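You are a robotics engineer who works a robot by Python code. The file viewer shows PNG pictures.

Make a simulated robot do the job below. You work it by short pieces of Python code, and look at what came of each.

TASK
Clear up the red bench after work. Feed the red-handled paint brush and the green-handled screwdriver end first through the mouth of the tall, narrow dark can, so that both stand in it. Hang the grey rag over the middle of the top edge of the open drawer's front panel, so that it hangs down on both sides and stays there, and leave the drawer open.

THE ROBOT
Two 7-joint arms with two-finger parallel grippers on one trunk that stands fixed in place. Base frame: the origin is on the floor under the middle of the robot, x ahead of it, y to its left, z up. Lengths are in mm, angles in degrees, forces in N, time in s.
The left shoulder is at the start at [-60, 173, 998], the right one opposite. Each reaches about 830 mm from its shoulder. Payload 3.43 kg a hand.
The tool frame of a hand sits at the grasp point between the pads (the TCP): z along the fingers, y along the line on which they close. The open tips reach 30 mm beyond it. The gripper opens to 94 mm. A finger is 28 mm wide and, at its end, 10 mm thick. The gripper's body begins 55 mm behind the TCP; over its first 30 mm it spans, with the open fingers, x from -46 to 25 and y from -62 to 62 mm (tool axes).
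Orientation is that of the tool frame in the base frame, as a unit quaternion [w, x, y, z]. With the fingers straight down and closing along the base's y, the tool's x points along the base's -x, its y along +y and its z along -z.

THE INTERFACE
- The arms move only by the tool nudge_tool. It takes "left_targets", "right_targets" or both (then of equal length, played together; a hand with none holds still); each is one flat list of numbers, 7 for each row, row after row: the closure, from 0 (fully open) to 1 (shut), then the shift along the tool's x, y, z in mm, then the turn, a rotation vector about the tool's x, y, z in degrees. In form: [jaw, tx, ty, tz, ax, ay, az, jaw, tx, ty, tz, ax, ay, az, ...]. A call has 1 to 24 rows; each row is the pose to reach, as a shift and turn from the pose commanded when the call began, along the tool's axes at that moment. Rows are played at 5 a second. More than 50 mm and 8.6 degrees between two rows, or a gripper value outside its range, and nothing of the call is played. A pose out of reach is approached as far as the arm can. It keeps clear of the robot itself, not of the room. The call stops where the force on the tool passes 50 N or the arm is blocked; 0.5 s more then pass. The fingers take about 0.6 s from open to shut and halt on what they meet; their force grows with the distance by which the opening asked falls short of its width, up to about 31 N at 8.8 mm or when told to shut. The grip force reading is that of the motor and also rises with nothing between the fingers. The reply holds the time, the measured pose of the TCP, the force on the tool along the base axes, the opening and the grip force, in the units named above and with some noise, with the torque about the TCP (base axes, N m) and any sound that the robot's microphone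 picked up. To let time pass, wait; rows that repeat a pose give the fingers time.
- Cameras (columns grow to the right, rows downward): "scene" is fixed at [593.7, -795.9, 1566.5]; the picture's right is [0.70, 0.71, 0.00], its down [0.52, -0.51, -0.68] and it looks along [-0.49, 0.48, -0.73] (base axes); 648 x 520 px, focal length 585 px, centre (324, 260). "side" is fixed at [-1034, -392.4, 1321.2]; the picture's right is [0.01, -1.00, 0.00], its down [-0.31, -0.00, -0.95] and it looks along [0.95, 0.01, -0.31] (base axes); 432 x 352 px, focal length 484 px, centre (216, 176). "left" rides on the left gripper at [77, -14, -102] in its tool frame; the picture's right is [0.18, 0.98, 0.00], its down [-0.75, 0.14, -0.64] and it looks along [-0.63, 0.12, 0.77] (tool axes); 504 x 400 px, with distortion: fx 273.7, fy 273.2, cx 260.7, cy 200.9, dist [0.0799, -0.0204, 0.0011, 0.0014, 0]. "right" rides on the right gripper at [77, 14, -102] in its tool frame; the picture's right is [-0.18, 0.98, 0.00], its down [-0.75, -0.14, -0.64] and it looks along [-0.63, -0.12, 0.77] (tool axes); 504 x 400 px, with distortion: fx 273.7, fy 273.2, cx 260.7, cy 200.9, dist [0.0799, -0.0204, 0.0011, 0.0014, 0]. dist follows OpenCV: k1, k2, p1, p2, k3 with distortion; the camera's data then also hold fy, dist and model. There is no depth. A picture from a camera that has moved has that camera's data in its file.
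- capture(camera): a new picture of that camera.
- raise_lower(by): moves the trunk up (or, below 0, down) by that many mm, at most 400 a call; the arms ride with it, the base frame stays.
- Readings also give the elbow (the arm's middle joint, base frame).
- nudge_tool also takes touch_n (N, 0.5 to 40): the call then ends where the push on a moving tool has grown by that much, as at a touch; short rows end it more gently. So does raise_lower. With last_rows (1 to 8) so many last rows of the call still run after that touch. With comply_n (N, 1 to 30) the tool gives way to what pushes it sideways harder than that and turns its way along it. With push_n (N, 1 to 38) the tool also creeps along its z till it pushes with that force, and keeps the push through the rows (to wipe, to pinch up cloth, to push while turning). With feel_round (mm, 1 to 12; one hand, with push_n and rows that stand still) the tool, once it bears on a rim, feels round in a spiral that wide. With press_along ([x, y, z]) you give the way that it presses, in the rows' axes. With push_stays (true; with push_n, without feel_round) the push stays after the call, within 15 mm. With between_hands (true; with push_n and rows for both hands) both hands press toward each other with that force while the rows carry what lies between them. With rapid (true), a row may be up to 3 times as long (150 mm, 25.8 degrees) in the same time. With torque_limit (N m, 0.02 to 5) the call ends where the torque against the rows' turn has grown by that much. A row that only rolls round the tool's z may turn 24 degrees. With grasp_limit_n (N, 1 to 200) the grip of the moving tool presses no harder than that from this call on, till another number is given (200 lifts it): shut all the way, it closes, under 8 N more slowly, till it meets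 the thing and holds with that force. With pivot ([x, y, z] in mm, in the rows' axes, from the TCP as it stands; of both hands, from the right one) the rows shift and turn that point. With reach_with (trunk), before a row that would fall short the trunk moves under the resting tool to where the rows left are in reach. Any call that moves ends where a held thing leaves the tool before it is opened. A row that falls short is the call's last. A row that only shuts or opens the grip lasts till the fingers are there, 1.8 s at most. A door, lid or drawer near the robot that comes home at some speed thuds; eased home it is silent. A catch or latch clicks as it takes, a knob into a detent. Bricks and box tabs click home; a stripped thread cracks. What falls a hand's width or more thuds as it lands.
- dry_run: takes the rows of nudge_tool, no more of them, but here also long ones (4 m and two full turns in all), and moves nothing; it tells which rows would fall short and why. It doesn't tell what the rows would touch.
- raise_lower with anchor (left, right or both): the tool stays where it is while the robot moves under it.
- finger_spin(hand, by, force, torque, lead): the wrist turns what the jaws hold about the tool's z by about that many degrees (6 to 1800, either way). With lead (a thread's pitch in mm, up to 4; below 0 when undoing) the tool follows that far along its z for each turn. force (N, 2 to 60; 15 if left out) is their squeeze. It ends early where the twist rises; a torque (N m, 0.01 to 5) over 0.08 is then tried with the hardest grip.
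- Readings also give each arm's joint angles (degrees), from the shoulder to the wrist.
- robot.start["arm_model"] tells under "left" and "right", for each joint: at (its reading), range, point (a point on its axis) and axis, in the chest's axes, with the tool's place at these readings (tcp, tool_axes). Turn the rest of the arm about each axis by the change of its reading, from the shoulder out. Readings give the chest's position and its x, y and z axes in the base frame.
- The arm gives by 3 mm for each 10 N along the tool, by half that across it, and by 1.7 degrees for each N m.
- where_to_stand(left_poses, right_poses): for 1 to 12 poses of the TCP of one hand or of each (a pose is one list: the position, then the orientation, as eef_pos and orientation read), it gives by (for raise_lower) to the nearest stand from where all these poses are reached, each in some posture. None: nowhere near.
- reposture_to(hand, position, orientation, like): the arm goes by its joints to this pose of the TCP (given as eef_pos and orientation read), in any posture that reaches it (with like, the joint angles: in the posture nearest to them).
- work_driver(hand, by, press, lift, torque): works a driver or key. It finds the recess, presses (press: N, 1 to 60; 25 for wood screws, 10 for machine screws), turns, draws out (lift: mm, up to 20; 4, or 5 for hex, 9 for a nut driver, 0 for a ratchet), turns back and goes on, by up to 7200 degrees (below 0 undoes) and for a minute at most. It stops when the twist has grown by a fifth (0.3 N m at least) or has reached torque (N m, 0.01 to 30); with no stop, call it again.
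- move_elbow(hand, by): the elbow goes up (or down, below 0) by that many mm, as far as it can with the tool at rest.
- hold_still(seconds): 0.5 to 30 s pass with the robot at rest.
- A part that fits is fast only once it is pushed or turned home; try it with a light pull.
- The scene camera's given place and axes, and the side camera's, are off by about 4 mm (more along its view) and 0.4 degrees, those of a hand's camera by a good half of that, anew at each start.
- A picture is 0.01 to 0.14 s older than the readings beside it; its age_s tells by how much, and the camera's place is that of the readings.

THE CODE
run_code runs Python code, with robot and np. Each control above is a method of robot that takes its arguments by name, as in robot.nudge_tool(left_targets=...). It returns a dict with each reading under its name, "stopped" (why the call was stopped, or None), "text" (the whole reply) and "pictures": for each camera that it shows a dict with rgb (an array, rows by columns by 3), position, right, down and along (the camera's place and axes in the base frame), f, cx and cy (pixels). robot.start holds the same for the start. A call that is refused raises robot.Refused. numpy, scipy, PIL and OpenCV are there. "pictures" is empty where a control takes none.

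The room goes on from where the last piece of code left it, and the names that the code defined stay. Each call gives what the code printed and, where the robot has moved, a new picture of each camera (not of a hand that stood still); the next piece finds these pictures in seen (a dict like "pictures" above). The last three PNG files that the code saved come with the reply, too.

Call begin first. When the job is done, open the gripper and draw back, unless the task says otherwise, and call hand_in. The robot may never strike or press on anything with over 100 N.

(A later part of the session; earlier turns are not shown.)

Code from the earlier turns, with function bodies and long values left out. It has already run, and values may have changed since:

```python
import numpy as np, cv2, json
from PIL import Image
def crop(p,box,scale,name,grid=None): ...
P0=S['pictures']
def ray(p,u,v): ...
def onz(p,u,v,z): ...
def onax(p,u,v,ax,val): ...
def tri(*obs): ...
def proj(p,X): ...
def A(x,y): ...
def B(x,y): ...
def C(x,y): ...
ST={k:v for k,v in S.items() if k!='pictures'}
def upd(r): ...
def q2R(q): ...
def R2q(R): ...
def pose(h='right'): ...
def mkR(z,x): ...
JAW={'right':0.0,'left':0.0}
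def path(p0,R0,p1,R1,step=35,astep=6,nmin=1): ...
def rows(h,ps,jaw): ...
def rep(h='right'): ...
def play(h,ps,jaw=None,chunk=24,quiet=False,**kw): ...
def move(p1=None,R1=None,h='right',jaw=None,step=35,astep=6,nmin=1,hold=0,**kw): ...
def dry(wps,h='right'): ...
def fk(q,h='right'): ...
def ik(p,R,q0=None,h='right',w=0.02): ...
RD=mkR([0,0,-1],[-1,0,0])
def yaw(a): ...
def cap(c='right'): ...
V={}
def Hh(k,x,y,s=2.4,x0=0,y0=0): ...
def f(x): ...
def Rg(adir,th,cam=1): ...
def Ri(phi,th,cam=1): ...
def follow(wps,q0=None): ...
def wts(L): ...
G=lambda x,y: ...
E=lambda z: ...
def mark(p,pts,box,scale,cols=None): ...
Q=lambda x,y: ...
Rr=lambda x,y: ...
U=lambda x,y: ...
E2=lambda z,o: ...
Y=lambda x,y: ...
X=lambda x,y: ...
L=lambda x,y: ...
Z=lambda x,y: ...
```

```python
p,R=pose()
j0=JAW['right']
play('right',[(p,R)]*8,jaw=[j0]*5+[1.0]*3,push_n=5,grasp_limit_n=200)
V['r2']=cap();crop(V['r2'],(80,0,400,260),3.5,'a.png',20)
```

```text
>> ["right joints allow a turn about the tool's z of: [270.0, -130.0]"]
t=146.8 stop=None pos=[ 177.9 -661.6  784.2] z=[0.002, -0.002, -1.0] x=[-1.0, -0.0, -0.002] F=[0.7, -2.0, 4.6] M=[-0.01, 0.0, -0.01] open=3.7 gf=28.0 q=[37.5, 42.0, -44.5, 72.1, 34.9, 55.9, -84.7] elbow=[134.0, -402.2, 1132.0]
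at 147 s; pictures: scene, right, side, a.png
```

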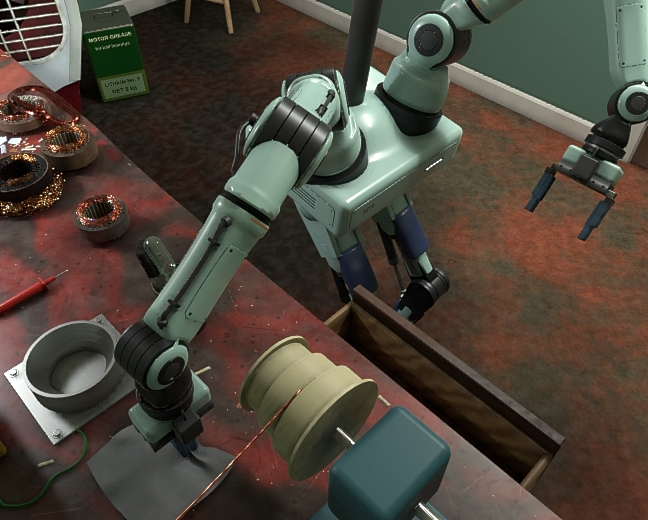

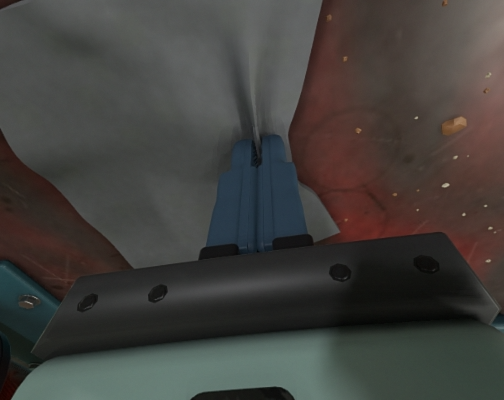

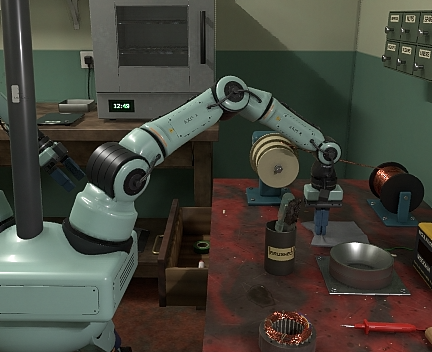

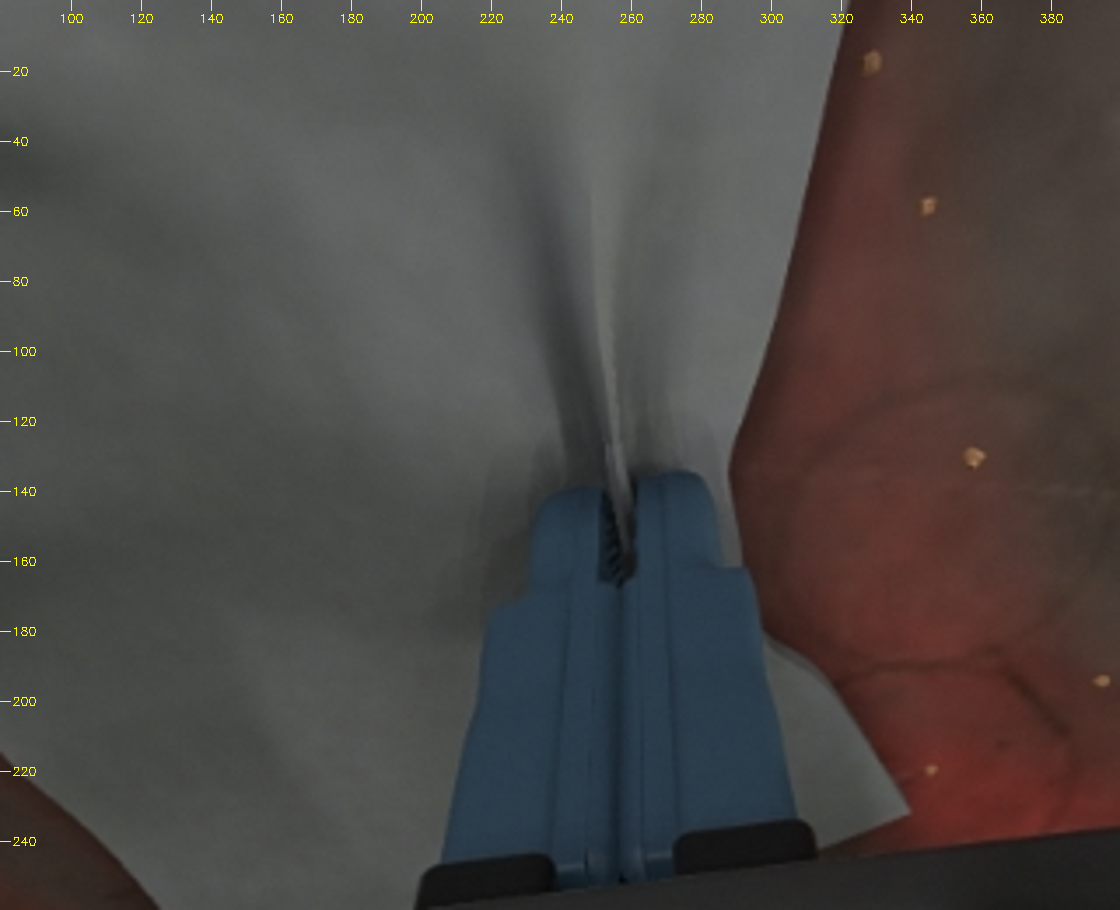

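```python
move((172,-668,820),RD,step=4)
if not ST['stopped']: move((150,-680,900),RD,step=7)
if not ST['stopped']: move((135,-670,960),RD,step=8,hold=3)
V['r3']=cap();V['s']=cap('scene');V['t']=cap('side')
Image.fromarray(np.hstack([mark(V['s'],[],(30,280,230,500),3.5),mark(V['t'],[],(260,120,400,274),5)])).save('a.png')
```

```text
>> ["right joints allow a turn about the tool's z of: [270.0, -100.0]"]
t=149.2 stop=None pos=[ 172.2 -669.   816.4] z=[0.002, 0.002, -1.0] x=[-1.0, 0.0, -0.002] F=[-0.6, 1.0, 0.1] M=[-0.01, 0.01, 0.03] open=3.7 gf=27.5 q=[37.6, 39.0, -45.4, 70.7, 32.8, 59.9, -84.0] elbow=[124.8, -401.1, 1147.1]
  >> ["right joints allow a turn about the tool's z of: [270.0, -100.0]"]
t=152.2 stop=None pos=[ 150.3 -680.3  901.9] z=[0.002, 0.002, -1.0] x=[-1.0, 0.0, -0.002] F=[-0.8, -0.3, -0.6] M=[0.0, 0.0, 0.0] open=3.7 gf=27.7 q=[38.8, 31.8, -47.3, 66.7, 28.4, 69.6, -83.7] elbow=[99.5, -396.3, 1179.1]
  >> ["right joints allow a turn about the tool's z of: [270.0, -100.0]"]
t=154.7 stop=None pos=[ 135.5 -668.7  958.3] z=[0.002, 0.002, -1.0] x=[-1.0, 0.0, -0.002] F=[0.2, -0.1, 0.4] M=[0.05, 0.01, -0.02] open=3.7 gf=28.4 q=[35.1, 25.7, -51.8, 67.1, 25.7, 75.2, -83.8] elbow=[86.7, -377.6, 1209.6]
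at 156 s; pictures: scene, right, side, a.png
```

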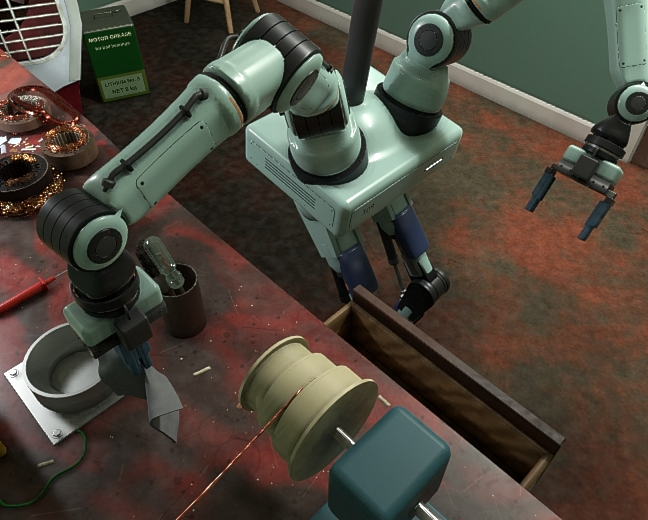

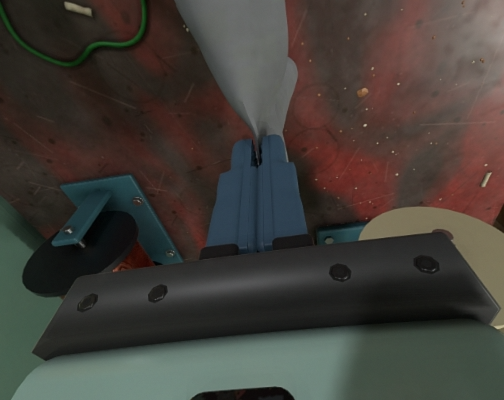

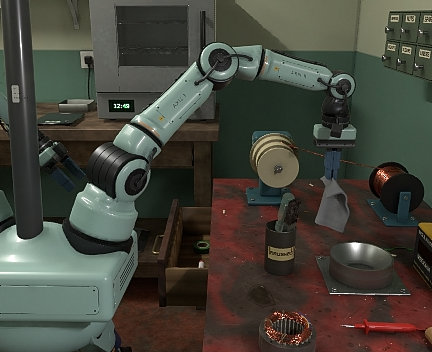

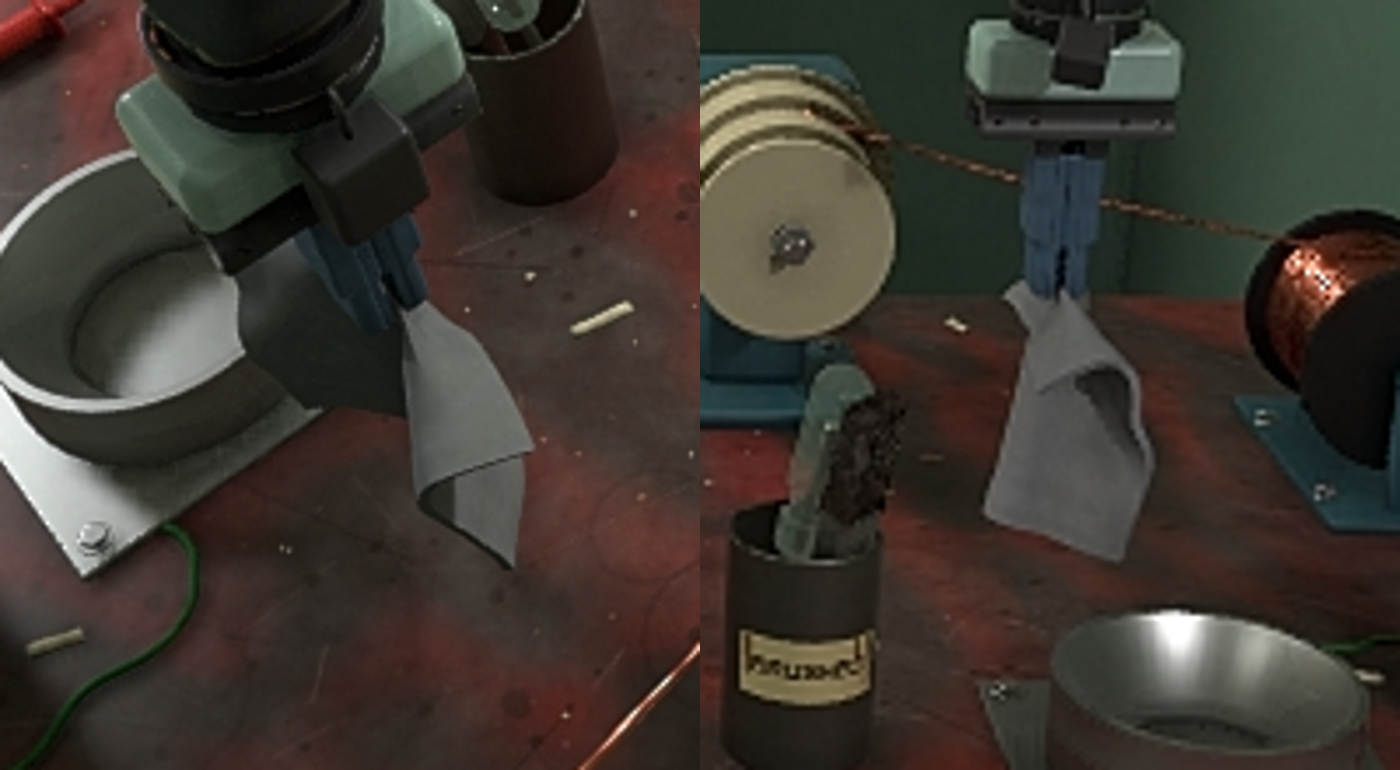

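```python
wps=[((125,-650,1070),RD),((125,-570,1130),RD),((125,-400,1130),RD),((240,-320,1060),RD),((337,-300,900),RD)]
r=dry(wps)
if 'every row' in r['text']:
    for p,R in wps:
        move(p,R,step=15)
        if ST['stopped']: break
upd(robot.hold_still(seconds=1.5))
def look(name='a.png'):
    V['s']=cap('scene');V['t']=cap('side');V['Lc']=cap('left');V['Rc']=cap()
    a=mark(V['s'],[],(390,230,570,450),3)
    b=mark(V['t'],[],(130,160,230,325),4)
    Image.fromarray(np.hstack([a,b])).save(name)
    c=np.array(Image.fromarray(V['Lc']['rgb'][0:250,90:420]).rotate(180).resize((990,750),Image.BICUBIC))
    Image.fromarray(c).save('b.png')
look()
```

```text
every row is in reach
  >> ["right joints allow a turn about the tool's z of: [270.0, -100.0]"]
t=160.8 stop=None pos=[ 126.3 -650.9 1071. ] z=[-0.006, -0.002, -1.0] x=[-1.0, 0.002, 0.006] F=[-0.1, -0.3, 0.0] M=[0.05, -0.02, 0.0] open=3.5 gf=28.1 q=[33.0, 17.8, -53.2, 56.8, 19.3, 90.4, -79.7] elbow=[62.6, -359.6, 1242.0]
  >> ["right joints allow a turn about the tool's z of: [230.0, -110.0]"]
t=162.9 stop=None pos=[ 123.3 -570.8 1129.8] z=[0.002, 0.002, -1.0] x=[-1.0, 0.002, -0.002] F=[0.2, 0.2, -0.4] M=[0.03, 0.03, -0.04] open=3.7 gf=27.9 q=[10.9, -3.5, -47.1, 70.1, -5.7, 91.0, -61.0] elbow=[-15.0, -311.1, 1296.7]
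  >> ["right joints allow a turn about the tool's z of: [260.0, -180.0]"]
t=166.0 stop=None pos=[ 125.4 -399.4 1130.1] z=[0.002, 0.004, -1.0] x=[-1.0, 0.002, -0.002] F=[-0.1, -0.2, 0.0] M=[0.03, -0.01, 0.03] open=3.6 gf=27.8 q=[8.4, -28.9, -12.2, 103.2, -21.4, 89.8, -24.2] elbow=[-142.4, -264.6, 1300.9]
  >> ["right joints allow a turn about the tool's z of: [250.0, -170.0]"]
t=169.0 stop=None pos=[ 240.8 -318.2 1059. ] z=[-0.002, -0.006, -1.0] x=[-1.0, -0.004, 0.002] F=[-0.6, -0.7, 0.6] M=[0.04, 0.01, 0.01] open=3.6 gf=27.4 q=[6.0, -13.5, -1.1, 108.3, -19.9, 74.9, -5.2] elbow=[-52.4, -281.0, 1307.8]
  >> ["right joints allow a turn about the tool's z of: [180.0, -180.0]"]
t=172.3 stop=None pos=[ 335.1 -300.8  899.6] z=[-0.002, -0.006, -1.0] x=[-1.0, -0.004, 0.002] F=[0.2, 0.0, 0.1] M=[0.06, 0.01, 0.0] open=3.6 gf=27.5 q=[7.3, 12.5, -2.8, 107.2, -23.2, 50.6, 1.6] elbow=[87.9, -293.4, 1266.3]
at 174 s; pictures: scene, right, side, a.png, b.png
```

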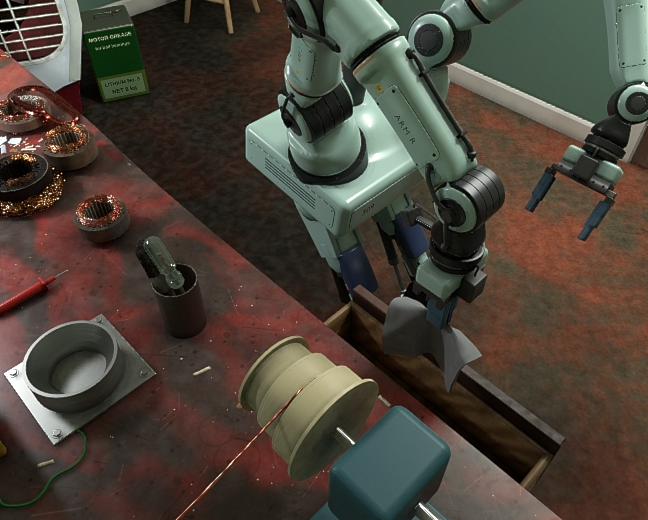

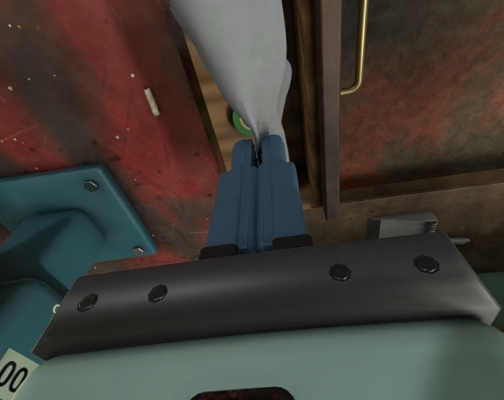

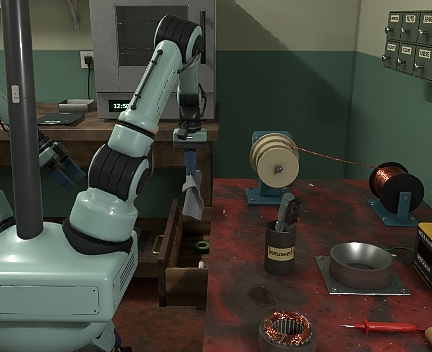

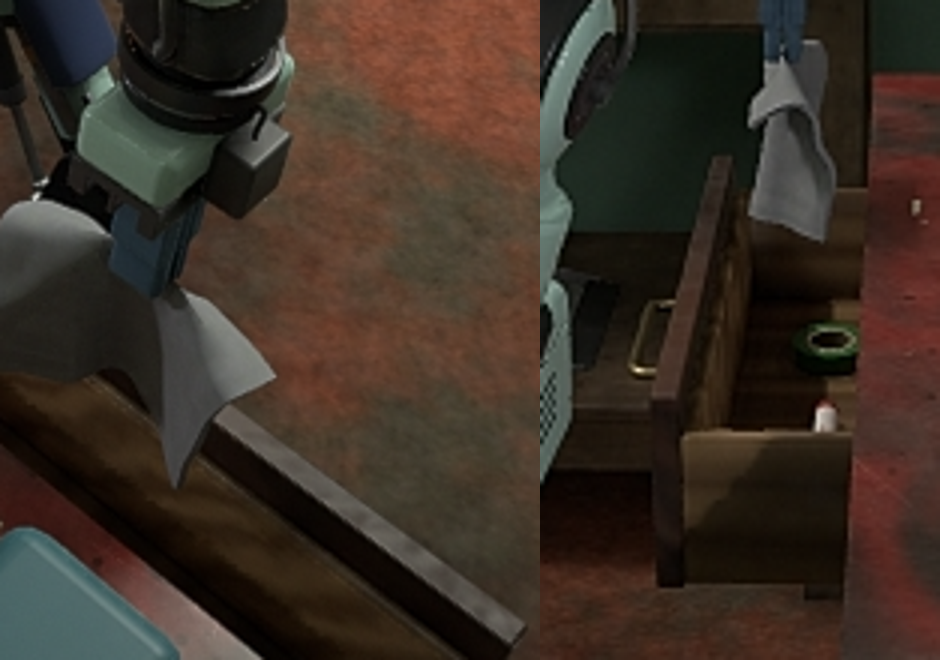

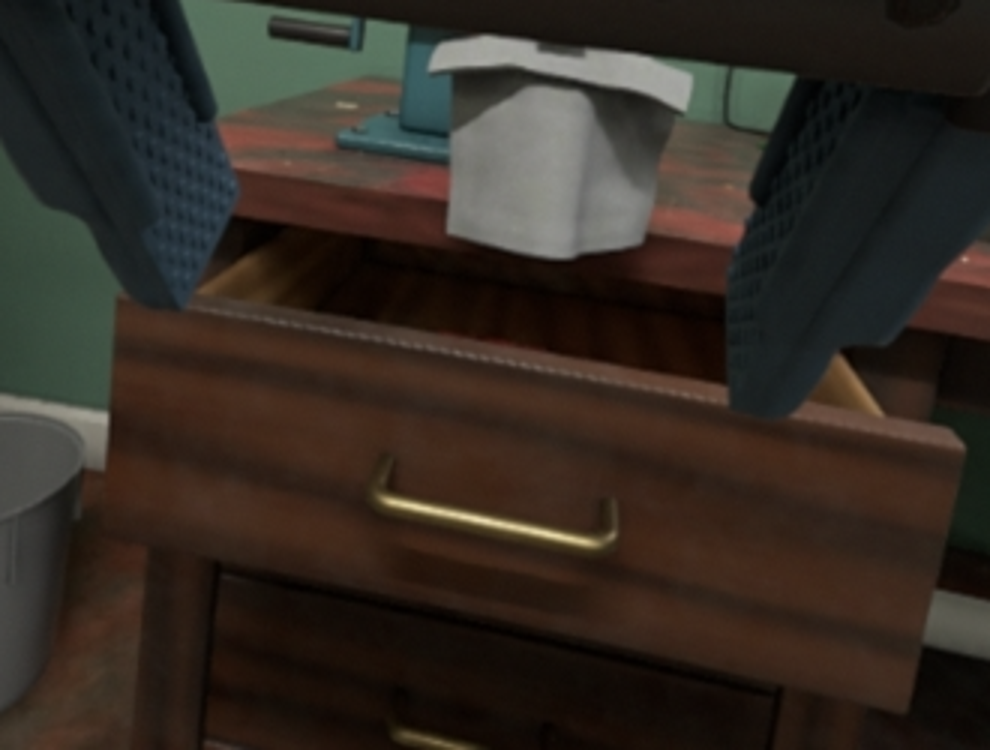

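```python
dry([((337,-285,775),RD),((337,-235,768),RD),((337,-198,725),RD)])
move((337,-285,775),RD,step=7,touch_n=5)
if not ST['stopped']: move((337,-238,770),RD,step=4,touch_n=5,hold=2)
def look(name='a.png'):
    V['s']=cap('scene');V['t']=cap('side');V['Lc']=cap('left');V['Rc']=cap()
    a=mark(V['s'],[],(380,280,540,450),4)
    b=mark(V['t'],[],(130,180,230,316),5)
    Image.fromarray(np.hstack([a,b])).save(name)
    c=np.array(Image.fromarray(V['Lc']['rgb'][0:230,90:420]).rotate(180).resize((990,690),Image.BICUBIC))
    Image.fromarray(c).save('b.png')
look()
```

```text
every row is in reach
  >> ["right joints allow a turn about the tool's z of: [240.0, -210.0]"]
t=179.6 stop=None pos=[ 337.9 -284.9  775.3] z=[0.0, 0.002, -1.0] x=[-1.0, 0.002, 0.0] F=[0.9, -1.4, 0.7] M=[0.04, 0.01, -0.03] open=3.6 gf=27.6 q=[8.2, 27.8, -6.5, 110.7, -27.8, 31.4, 7.6] elbow=[155.0, -292.8, 1215.4]
  >> ["right joints allow a turn about the tool's z of: [240.0, -210.0]"]
t=182.7 stop=None pos=[ 337.  -239.6  770.2] z=[0.0, 0.0, -1.0] x=[-1.0, 0.002, 0.0] F=[-0.2, 0.3, -0.9] M=[-0.02, 0.04, -0.04] open=3.6 gf=27.6 q=[0.6, 29.5, -8.4, 113.3, -30.0, 29.6, 16.3] elbow=[168.0, -271.5, 1220.4]
at 183 s; pictures: scene, right, side, a.png, b.png
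```

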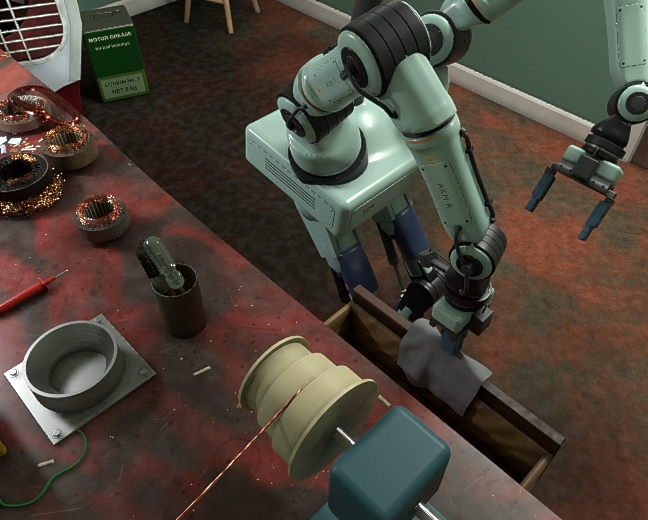

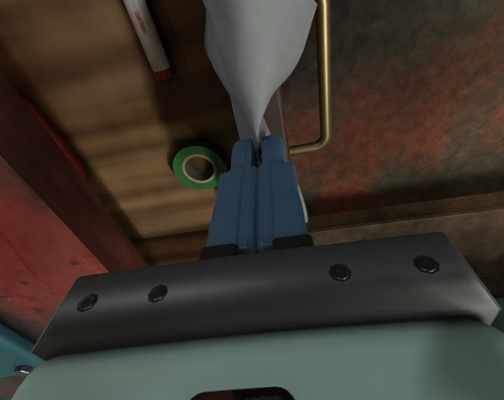

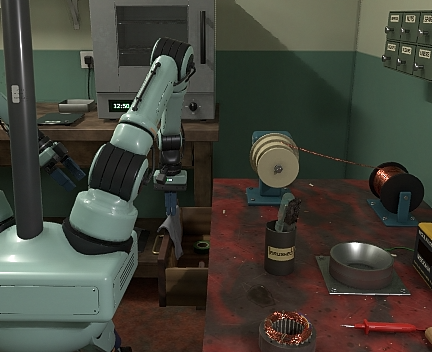

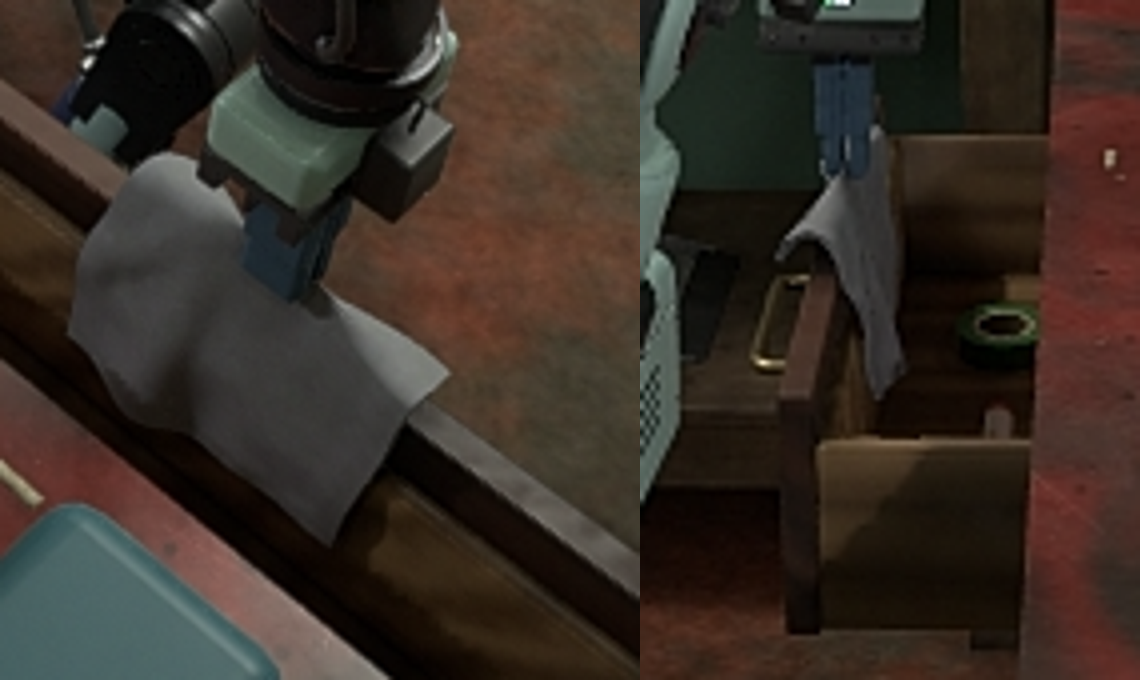

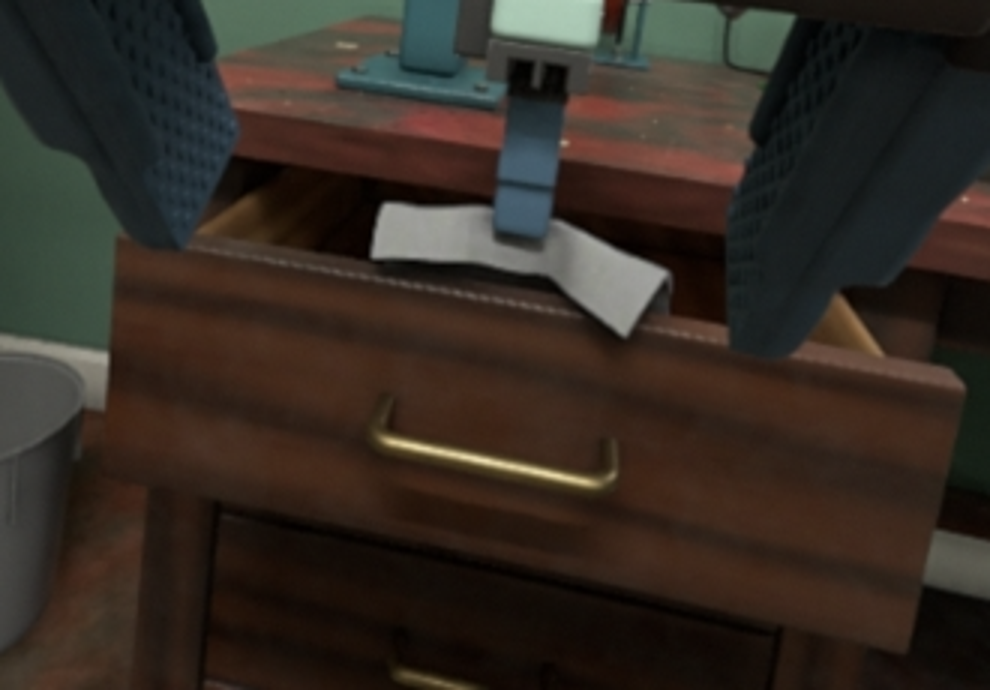

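```python
p0,R0=pose()
ps=[]
for w in [(337,-215,764),(337,-199,748),(337,-196,730)]:
    ps+=path(p0,RD,np.array(w,float),RD,4);p0=np.array(w,float)
play('right',ps+[ps[-1]]*2,touch_n=5)
look()
```

```text
>> ["right joints allow a turn about the tool's z of: [230.0, -220.0]"]
t=186.9 stop=None pos=[ 337.3 -193.5  730.9] z=[0.002, -0.002, -1.0] x=[-1.0, 0.002, -0.002] F=[-0.3, 0.1, 0.4] M=[-0.03, 0.0, 0.02] open=3.6 gf=27.7 q=[-6.0, 37.2, -11.6, 113.4, -32.4, 23.6, 25.0] elbow=[194.8, -239.0, 1198.1]
at 188 s; pictures: scene, right, side, a.png, b.png
```

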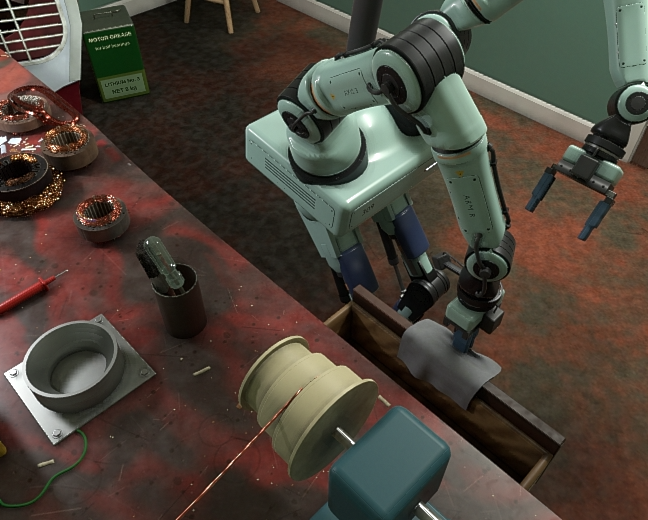

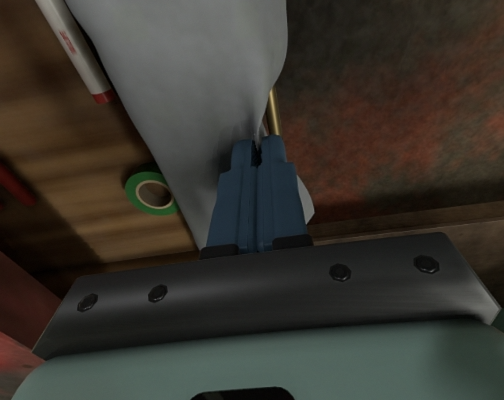

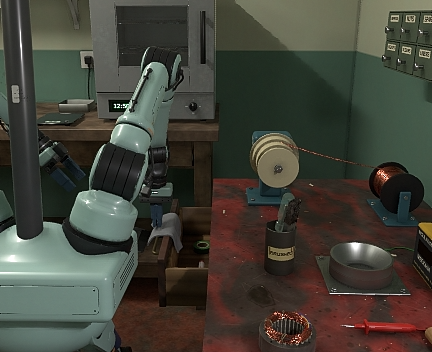

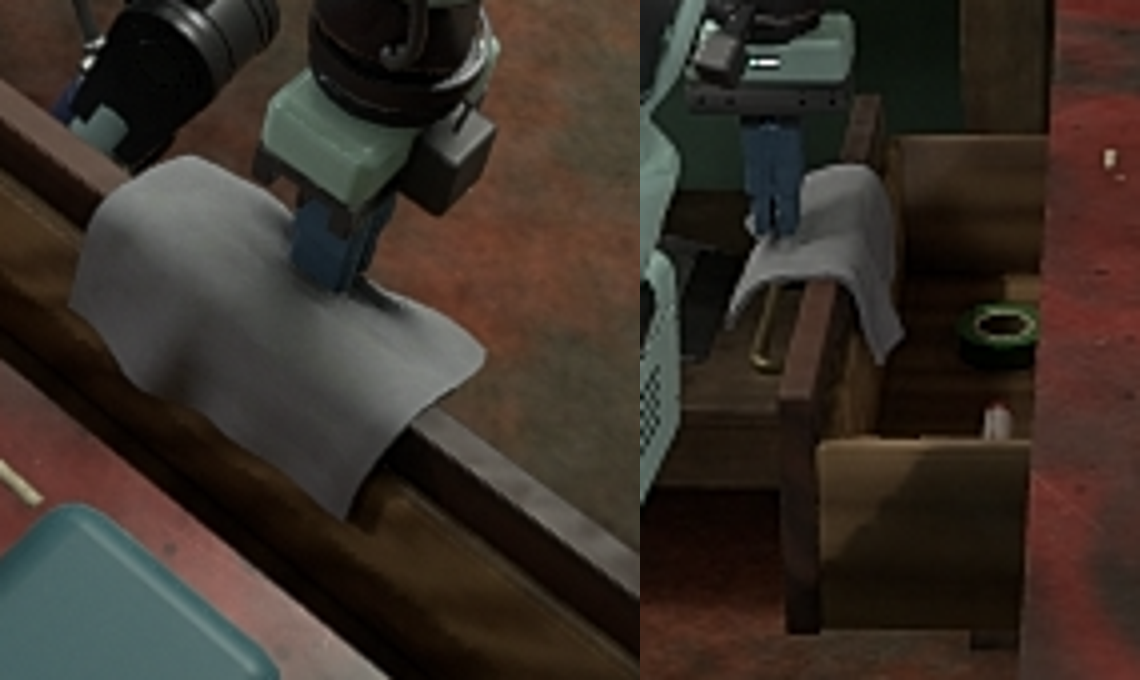

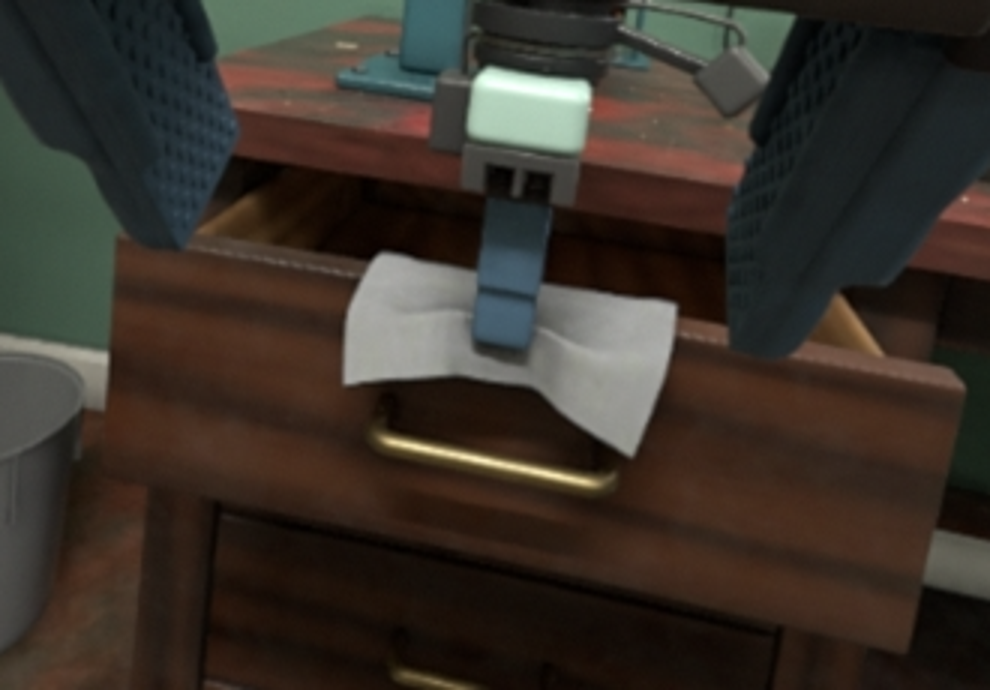

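```python
Sc=lambda x,y:(V['s'],380+x/4-.5,280+y/4-.5)
Sd=lambda x,y:(V['t'],130+(x-640)/5-.5,180+y/5-.5)
Lc=lambda x,y:(V['Lc'],90+(990-x)/3-.5,(690-y)/3-.5)
print('inner near',tri(Sc(70,305),Sd(880,363)))
print('inner mid',tri(Sc(135,385),Sd(905,335)))
print('inner far',onax(*Sc(345,518),1,-258))
print('outer near',tri(Lc(632,455),Sd(727,330)))
print('outer far',tri(Lc(344,385),Sd(748,218)),onax(*Lc(344,385),1,-172))
print('top far',onax(*Lc(380,253),1,-240),'top near',onax(*Lc(677,303),1,-240))
print('panel top by side cam',onax(*Sd(783,400),0,115),onax(*Sd(812,400),0,115))
```

```text
inner near (array([ 252.3, -265.9,  656.4]), array([5.8, 5.8]))
inner mid (array([ 299.4, -276.1,  651.8]), array([4.9, 4.9]))
inner far [ 401.9 -258.   634. ]
outer near (array([ 271.9, -166.8,  669.1]), array([1.6, 1.6]))
outer far (array([ 406.9, -160.5,  680.9]), array([3., 3.])) [ 408.8 -172.   670.6]
top far [ 413.3 -240.   710.6] top near [ 250.6 -240.   711.7]
panel top by side cam [ 115.  -222.8  707.8] [ 115.  -238.2  708. ]
at 188 s; pictures: none, as the robot has not moved
```

```python
move((337,-198,722),RD,step=2.5,touch_n=4)
p,R=pose()
ops=[8,13,18,23,28,32,32,32]
ps=[(np.array([p[0],p[1]+(o-4)/2,p[2]]),RD) for o in ops]
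play('right',ps,jaw=[1-o/94 for o in ops])
look()
```

```text
>> ["right joints allow a turn about the tool's z of: [230.0, -220.0]"]
t=188.9 stop=None pos=[ 337.6 -198.8  722.9] z=[0.002, -0.0, -1.0] x=[-1.0, 0.002, -0.002] F=[0.3, 0.2, -0.1] M=[-0.04, 0.02, 0.03] open=3.6 gf=27.5 q=[-5.2, 38.4, -11.8, 113.0, -32.6, 22.5, 24.7] elbow=[201.1, -240.0, 1187.7]
  >> ["right joints allow a turn about the tool's z of: [230.0, -230.0]"]
t=190.7 stop=None pos=[ 334.9 -184.   721.9] z=[-0.004, 0.008, -1.0] x=[-1.0, -0.006, 0.004] F=[0.3, -1.5, 0.1] M=[0.0, 0.01, 0.0] open=31.7 gf=0.1 q=[-6.6, 39.0, -11.5, 113.0, -32.2, 22.9, 25.6] elbow=[200.4, -232.4, 1187.4]
at 191 s; pictures: scene, right, side, a.png, b.png
```

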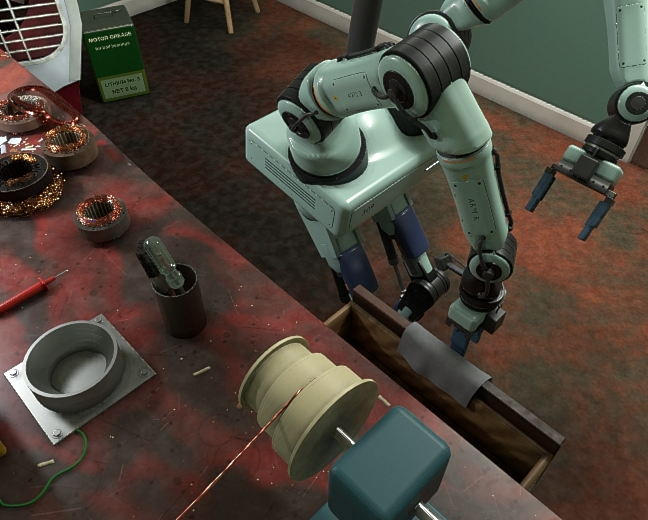

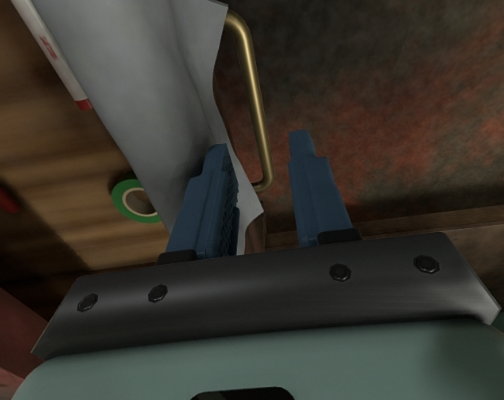

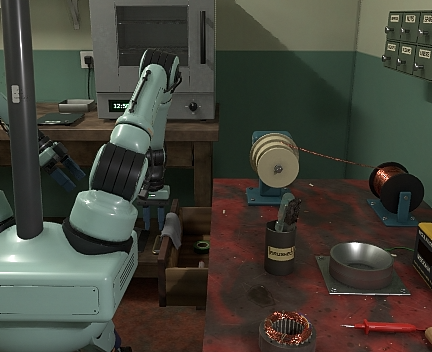

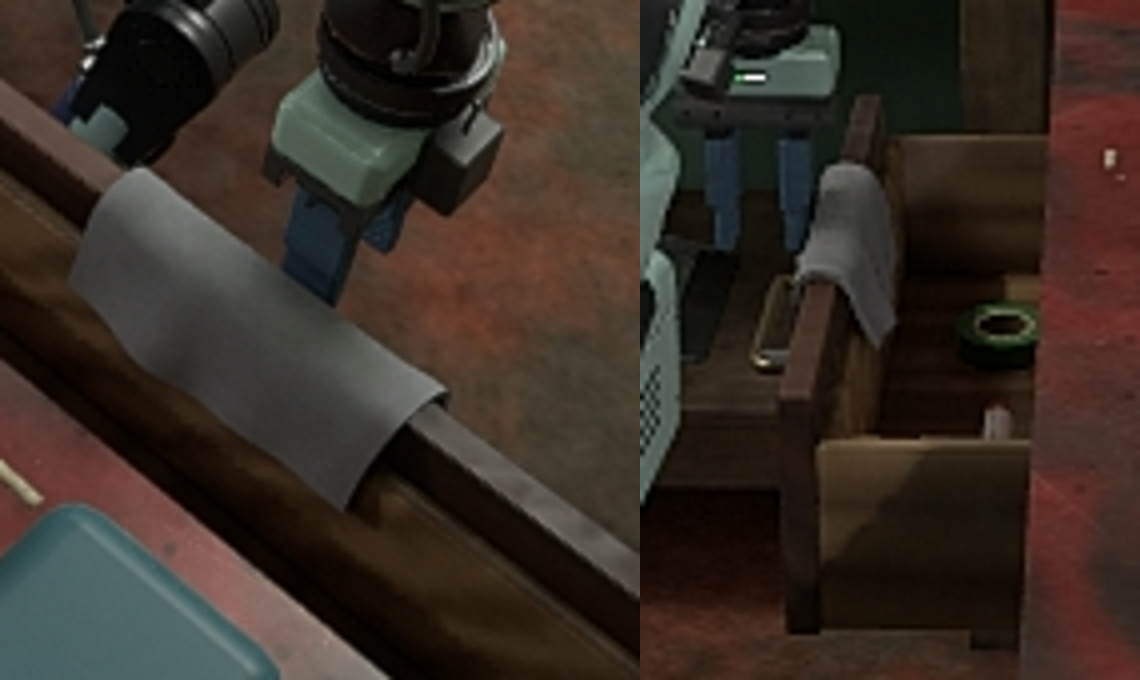

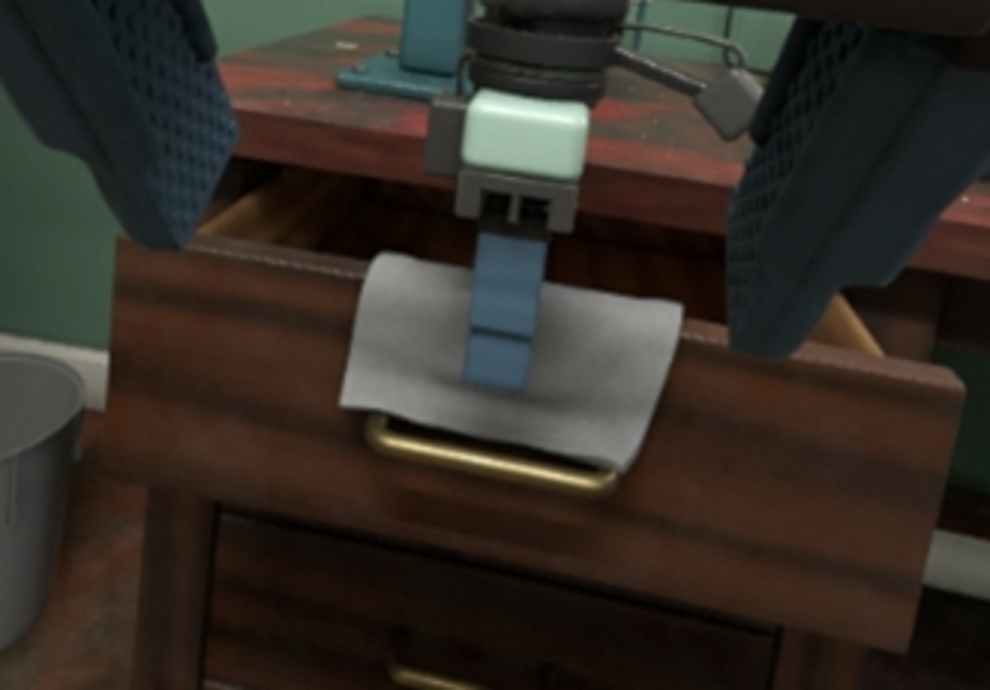

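```python
move((335,-165,735),RD,step=5)
move((330,-165,800),RD,step=12)
move((290,-280,960),RD,step=25,jaw=0.0,hold=1)
look('c.png');W1={k:V[k] for k in('s','t','Lc','Rc')}
upd(robot.hold_still(seconds=15))
look()
for k in W1:
    d=np.abs(cv2.GaussianBlur(W1[k]['rgb'].astype(np.float32),(5,5),0)-cv2.GaussianBlur(V[k]['rgb'].astype(np.float32),(5,5),0)).max(2);print(k,d.max(),(d>20).sum())
crop(V['s'],(110,210,260,360),5,'c.png')
```

```text
>> ["right joints allow a turn about the tool's z of: [230.0, -230.0]"]
t=192.1 stop=None pos=[ 336.8 -166.2  733.9] z=[0.002, -0.0, -1.0] x=[-1.0, 0.002, -0.002] F=[-0.4, 0.5, -0.3] M=[0.0, 0.04, 0.01] open=31.7 gf=0.0 q=[-10.7, 38.2, -12.5, 113.7, -32.0, 23.8, 28.9] elbow=[196.0, -221.0, 1197.9]
  >> ["right joints allow a turn about the tool's z of: [230.0, -220.0]"]
t=193.9 stop=None pos=[ 329.3 -164.1  799.6] z=[0.004, 0.002, -1.0] x=[-1.0, 0.002, -0.004] F=[0.1, -0.3, 0.6] M=[0.0, -0.02, 0.01] open=31.7 gf=0.1 q=[-13.0, 27.6, -10.6, 116.6, -29.8, 32.3, 27.2] elbow=[154.7, -233.8, 1237.6]
  >> ["right joints allow a turn about the tool's z of: [160.0, -170.0]"]
t=196.3 stop=None pos=[ 291.1 -279.6  961.4] z=[-0.002, -0.004, -1.0] x=[-1.0, 0.0, 0.002] F=[1.0, 0.6, 0.3] M=[0.02, -0.04, -0.03] open=93.9 gf=0.0 q=[-6.1, 0.2, -10.8, 113.5, -22.8, 58.0, 4.7] elbow=[21.2, -287.1, 1298.0]
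s 31.550781 9
t 25.308594 1
Lc 31.851562 5989
Rc 34.609375 224
at 211 s; pictures: scene, right, side, a.png, b.png, c.png
```

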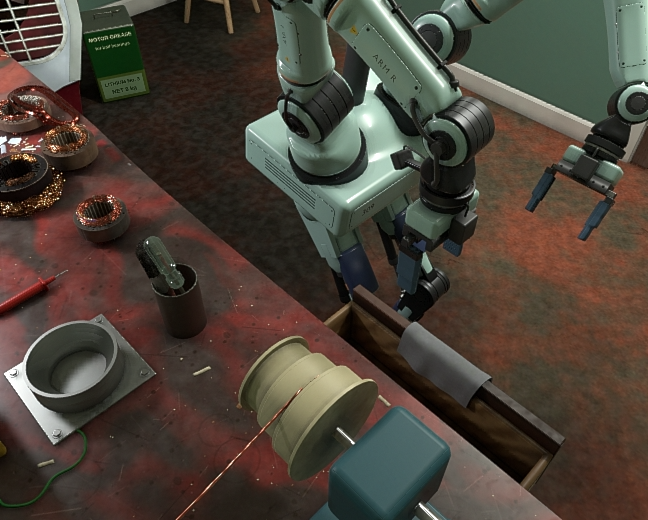

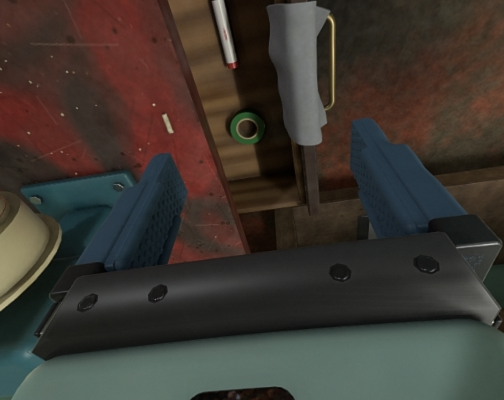

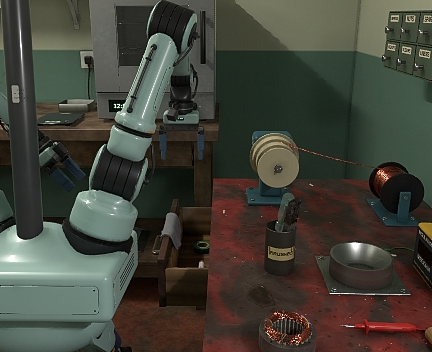

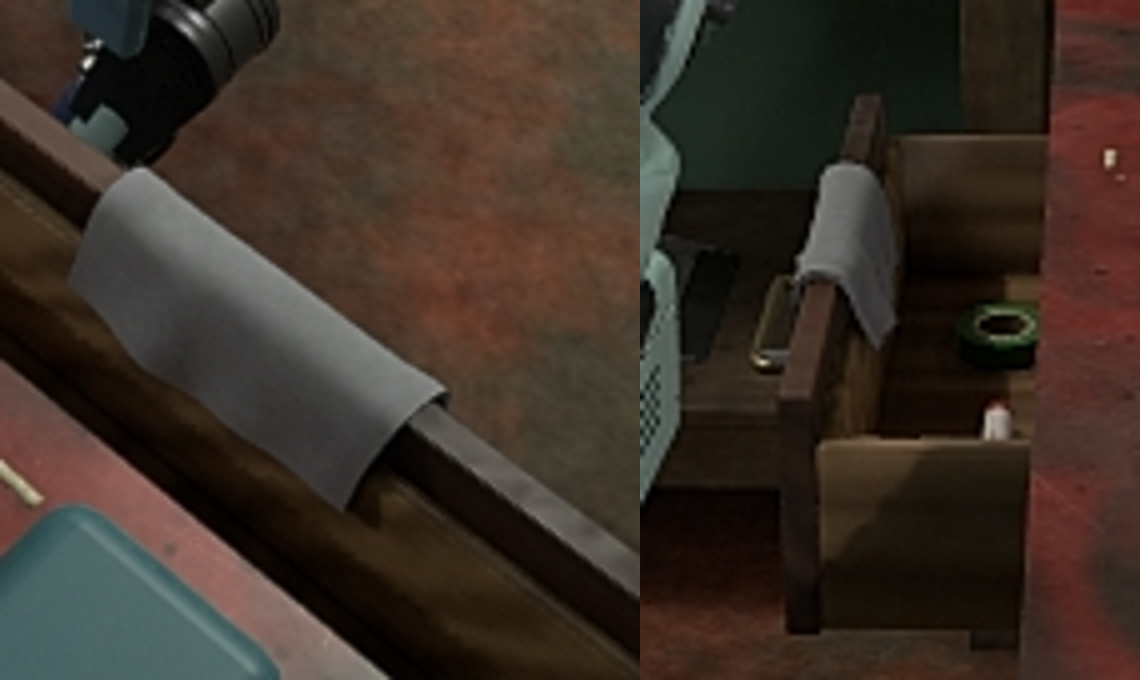

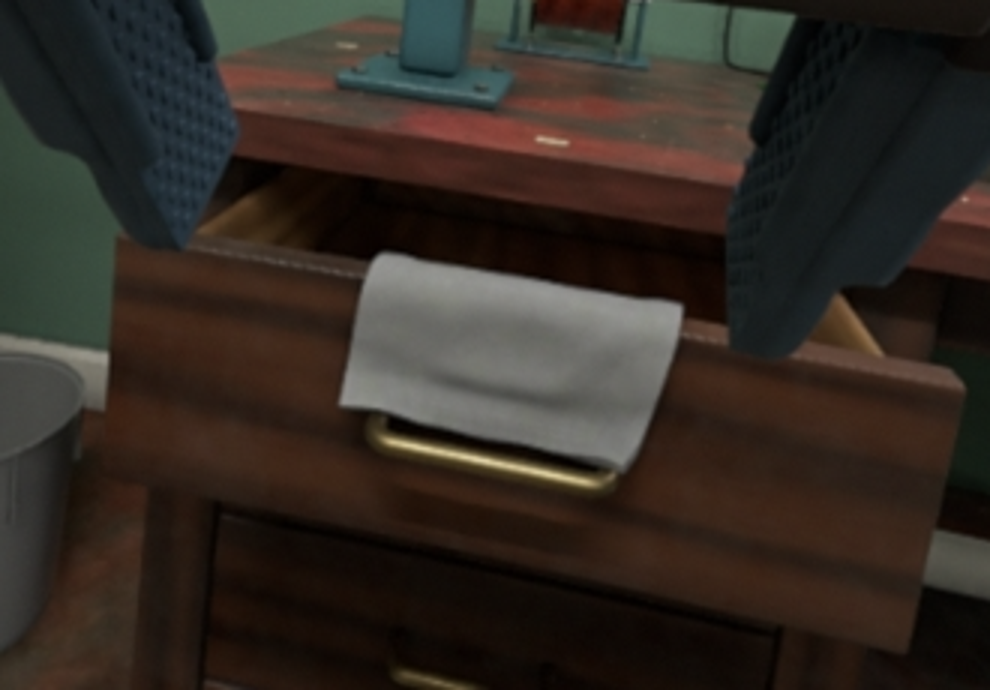

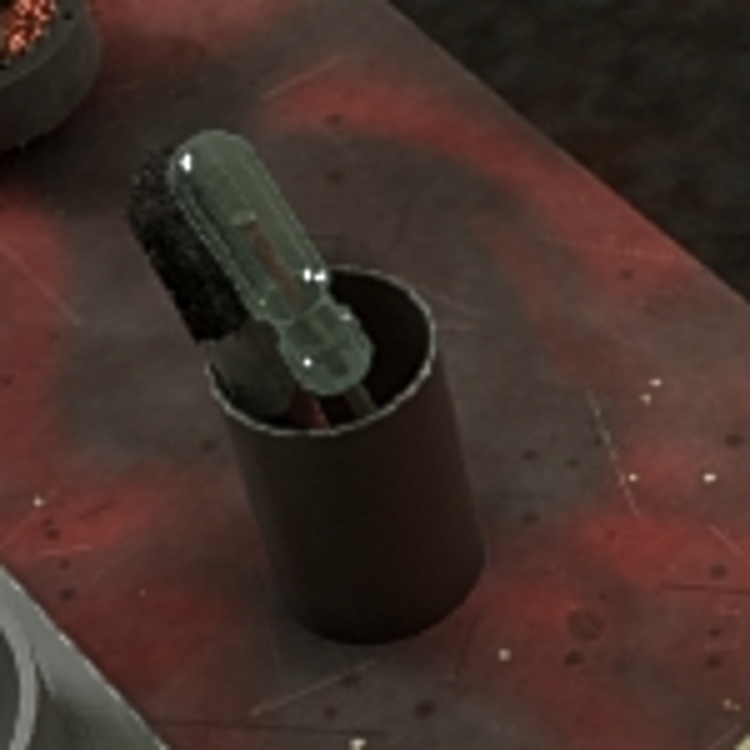

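```python
a,b=onax(*Lc(380,253),1,-238),onax(*Lc(683,305),1,-238)
pa_,pb_=onax(*Lc(119,238),1,-225),onax(*Lc(965,385),1,-225)
print('rag x',a[0],b[0],'mid',(a[0]+b[0])/2,'panel',pa_,pb_,'mid',(pa_[0]+pb_[0])/2)
print('outer hem',onax(*Lc(341,405),1,-208),onax(*Lc(480,437),1,-208),onax(*Lc(625,470),1,-208))
print('inner hem',tri(Sc(68,283),Sd(878,347))[0],tri(Sc(130,360),Sd(897,322))[0],onax(*Sc(343,510),1,-260))
def df(A_,B_):
    A_=cv2.GaussianBlur(A_.astype(np.float32),(5,5),0);B_=cv2.GaussianBlur(B_.astype(np.float32),(5,5),0)
    B_*=np.median(A_.reshape(-1,3),0)/np.median(B_.reshape(-1,3),0)
    return np.clip(np.abs(A_-B_)*4,0,255).astype(np.uint8)
d1=df(P0['scene']['rgb'],V['s']['rgb']);d2=cv2.resize(df(P0['side']['rgb'],V['t']['rgb']),(638,520))
Image.fromarray(np.hstack([d1,d2])).save('a.png')
```

```text
rag x 412.8189808934057 247.7097291978422 mid 330.2643550456239 panel [ 556.6 -225.   700.9] [ 114.4 -225.   703.6] mid 335.5321128795599
outer hem [ 418.1 -208.   636.9] [ 342.7 -208.   634.1] [ 267.5 -208.   632.4]
inner hem [ 248.5 -265.1  669. ] [ 293.  -272.8  663.1] [ 400.6 -260.   641.9]
at 211 s; pictures: a.png
```

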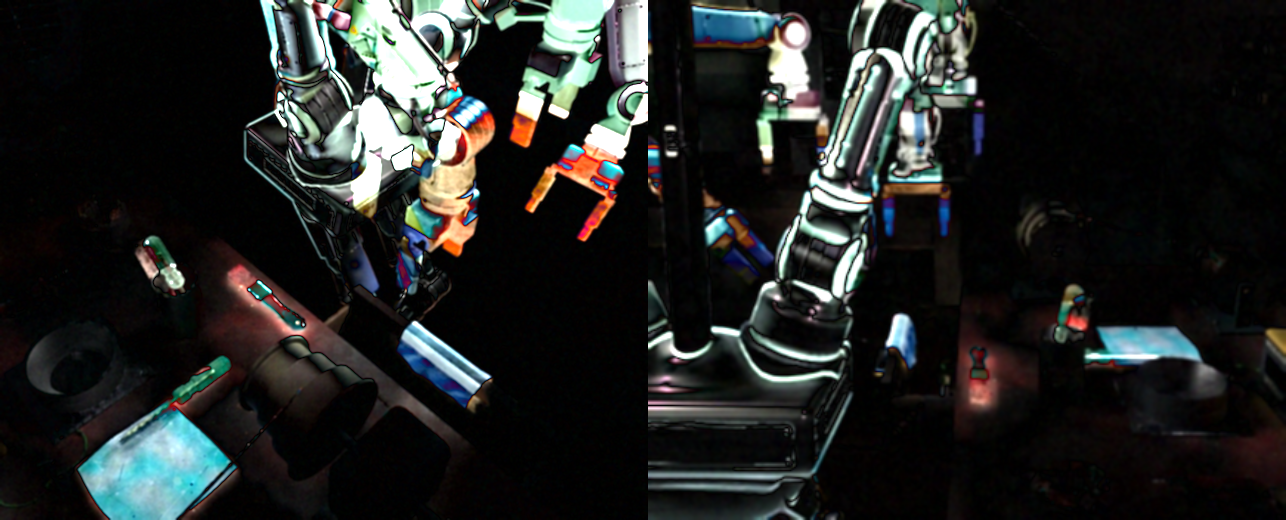

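Request:
hand_in()

```text
Handed in.
```

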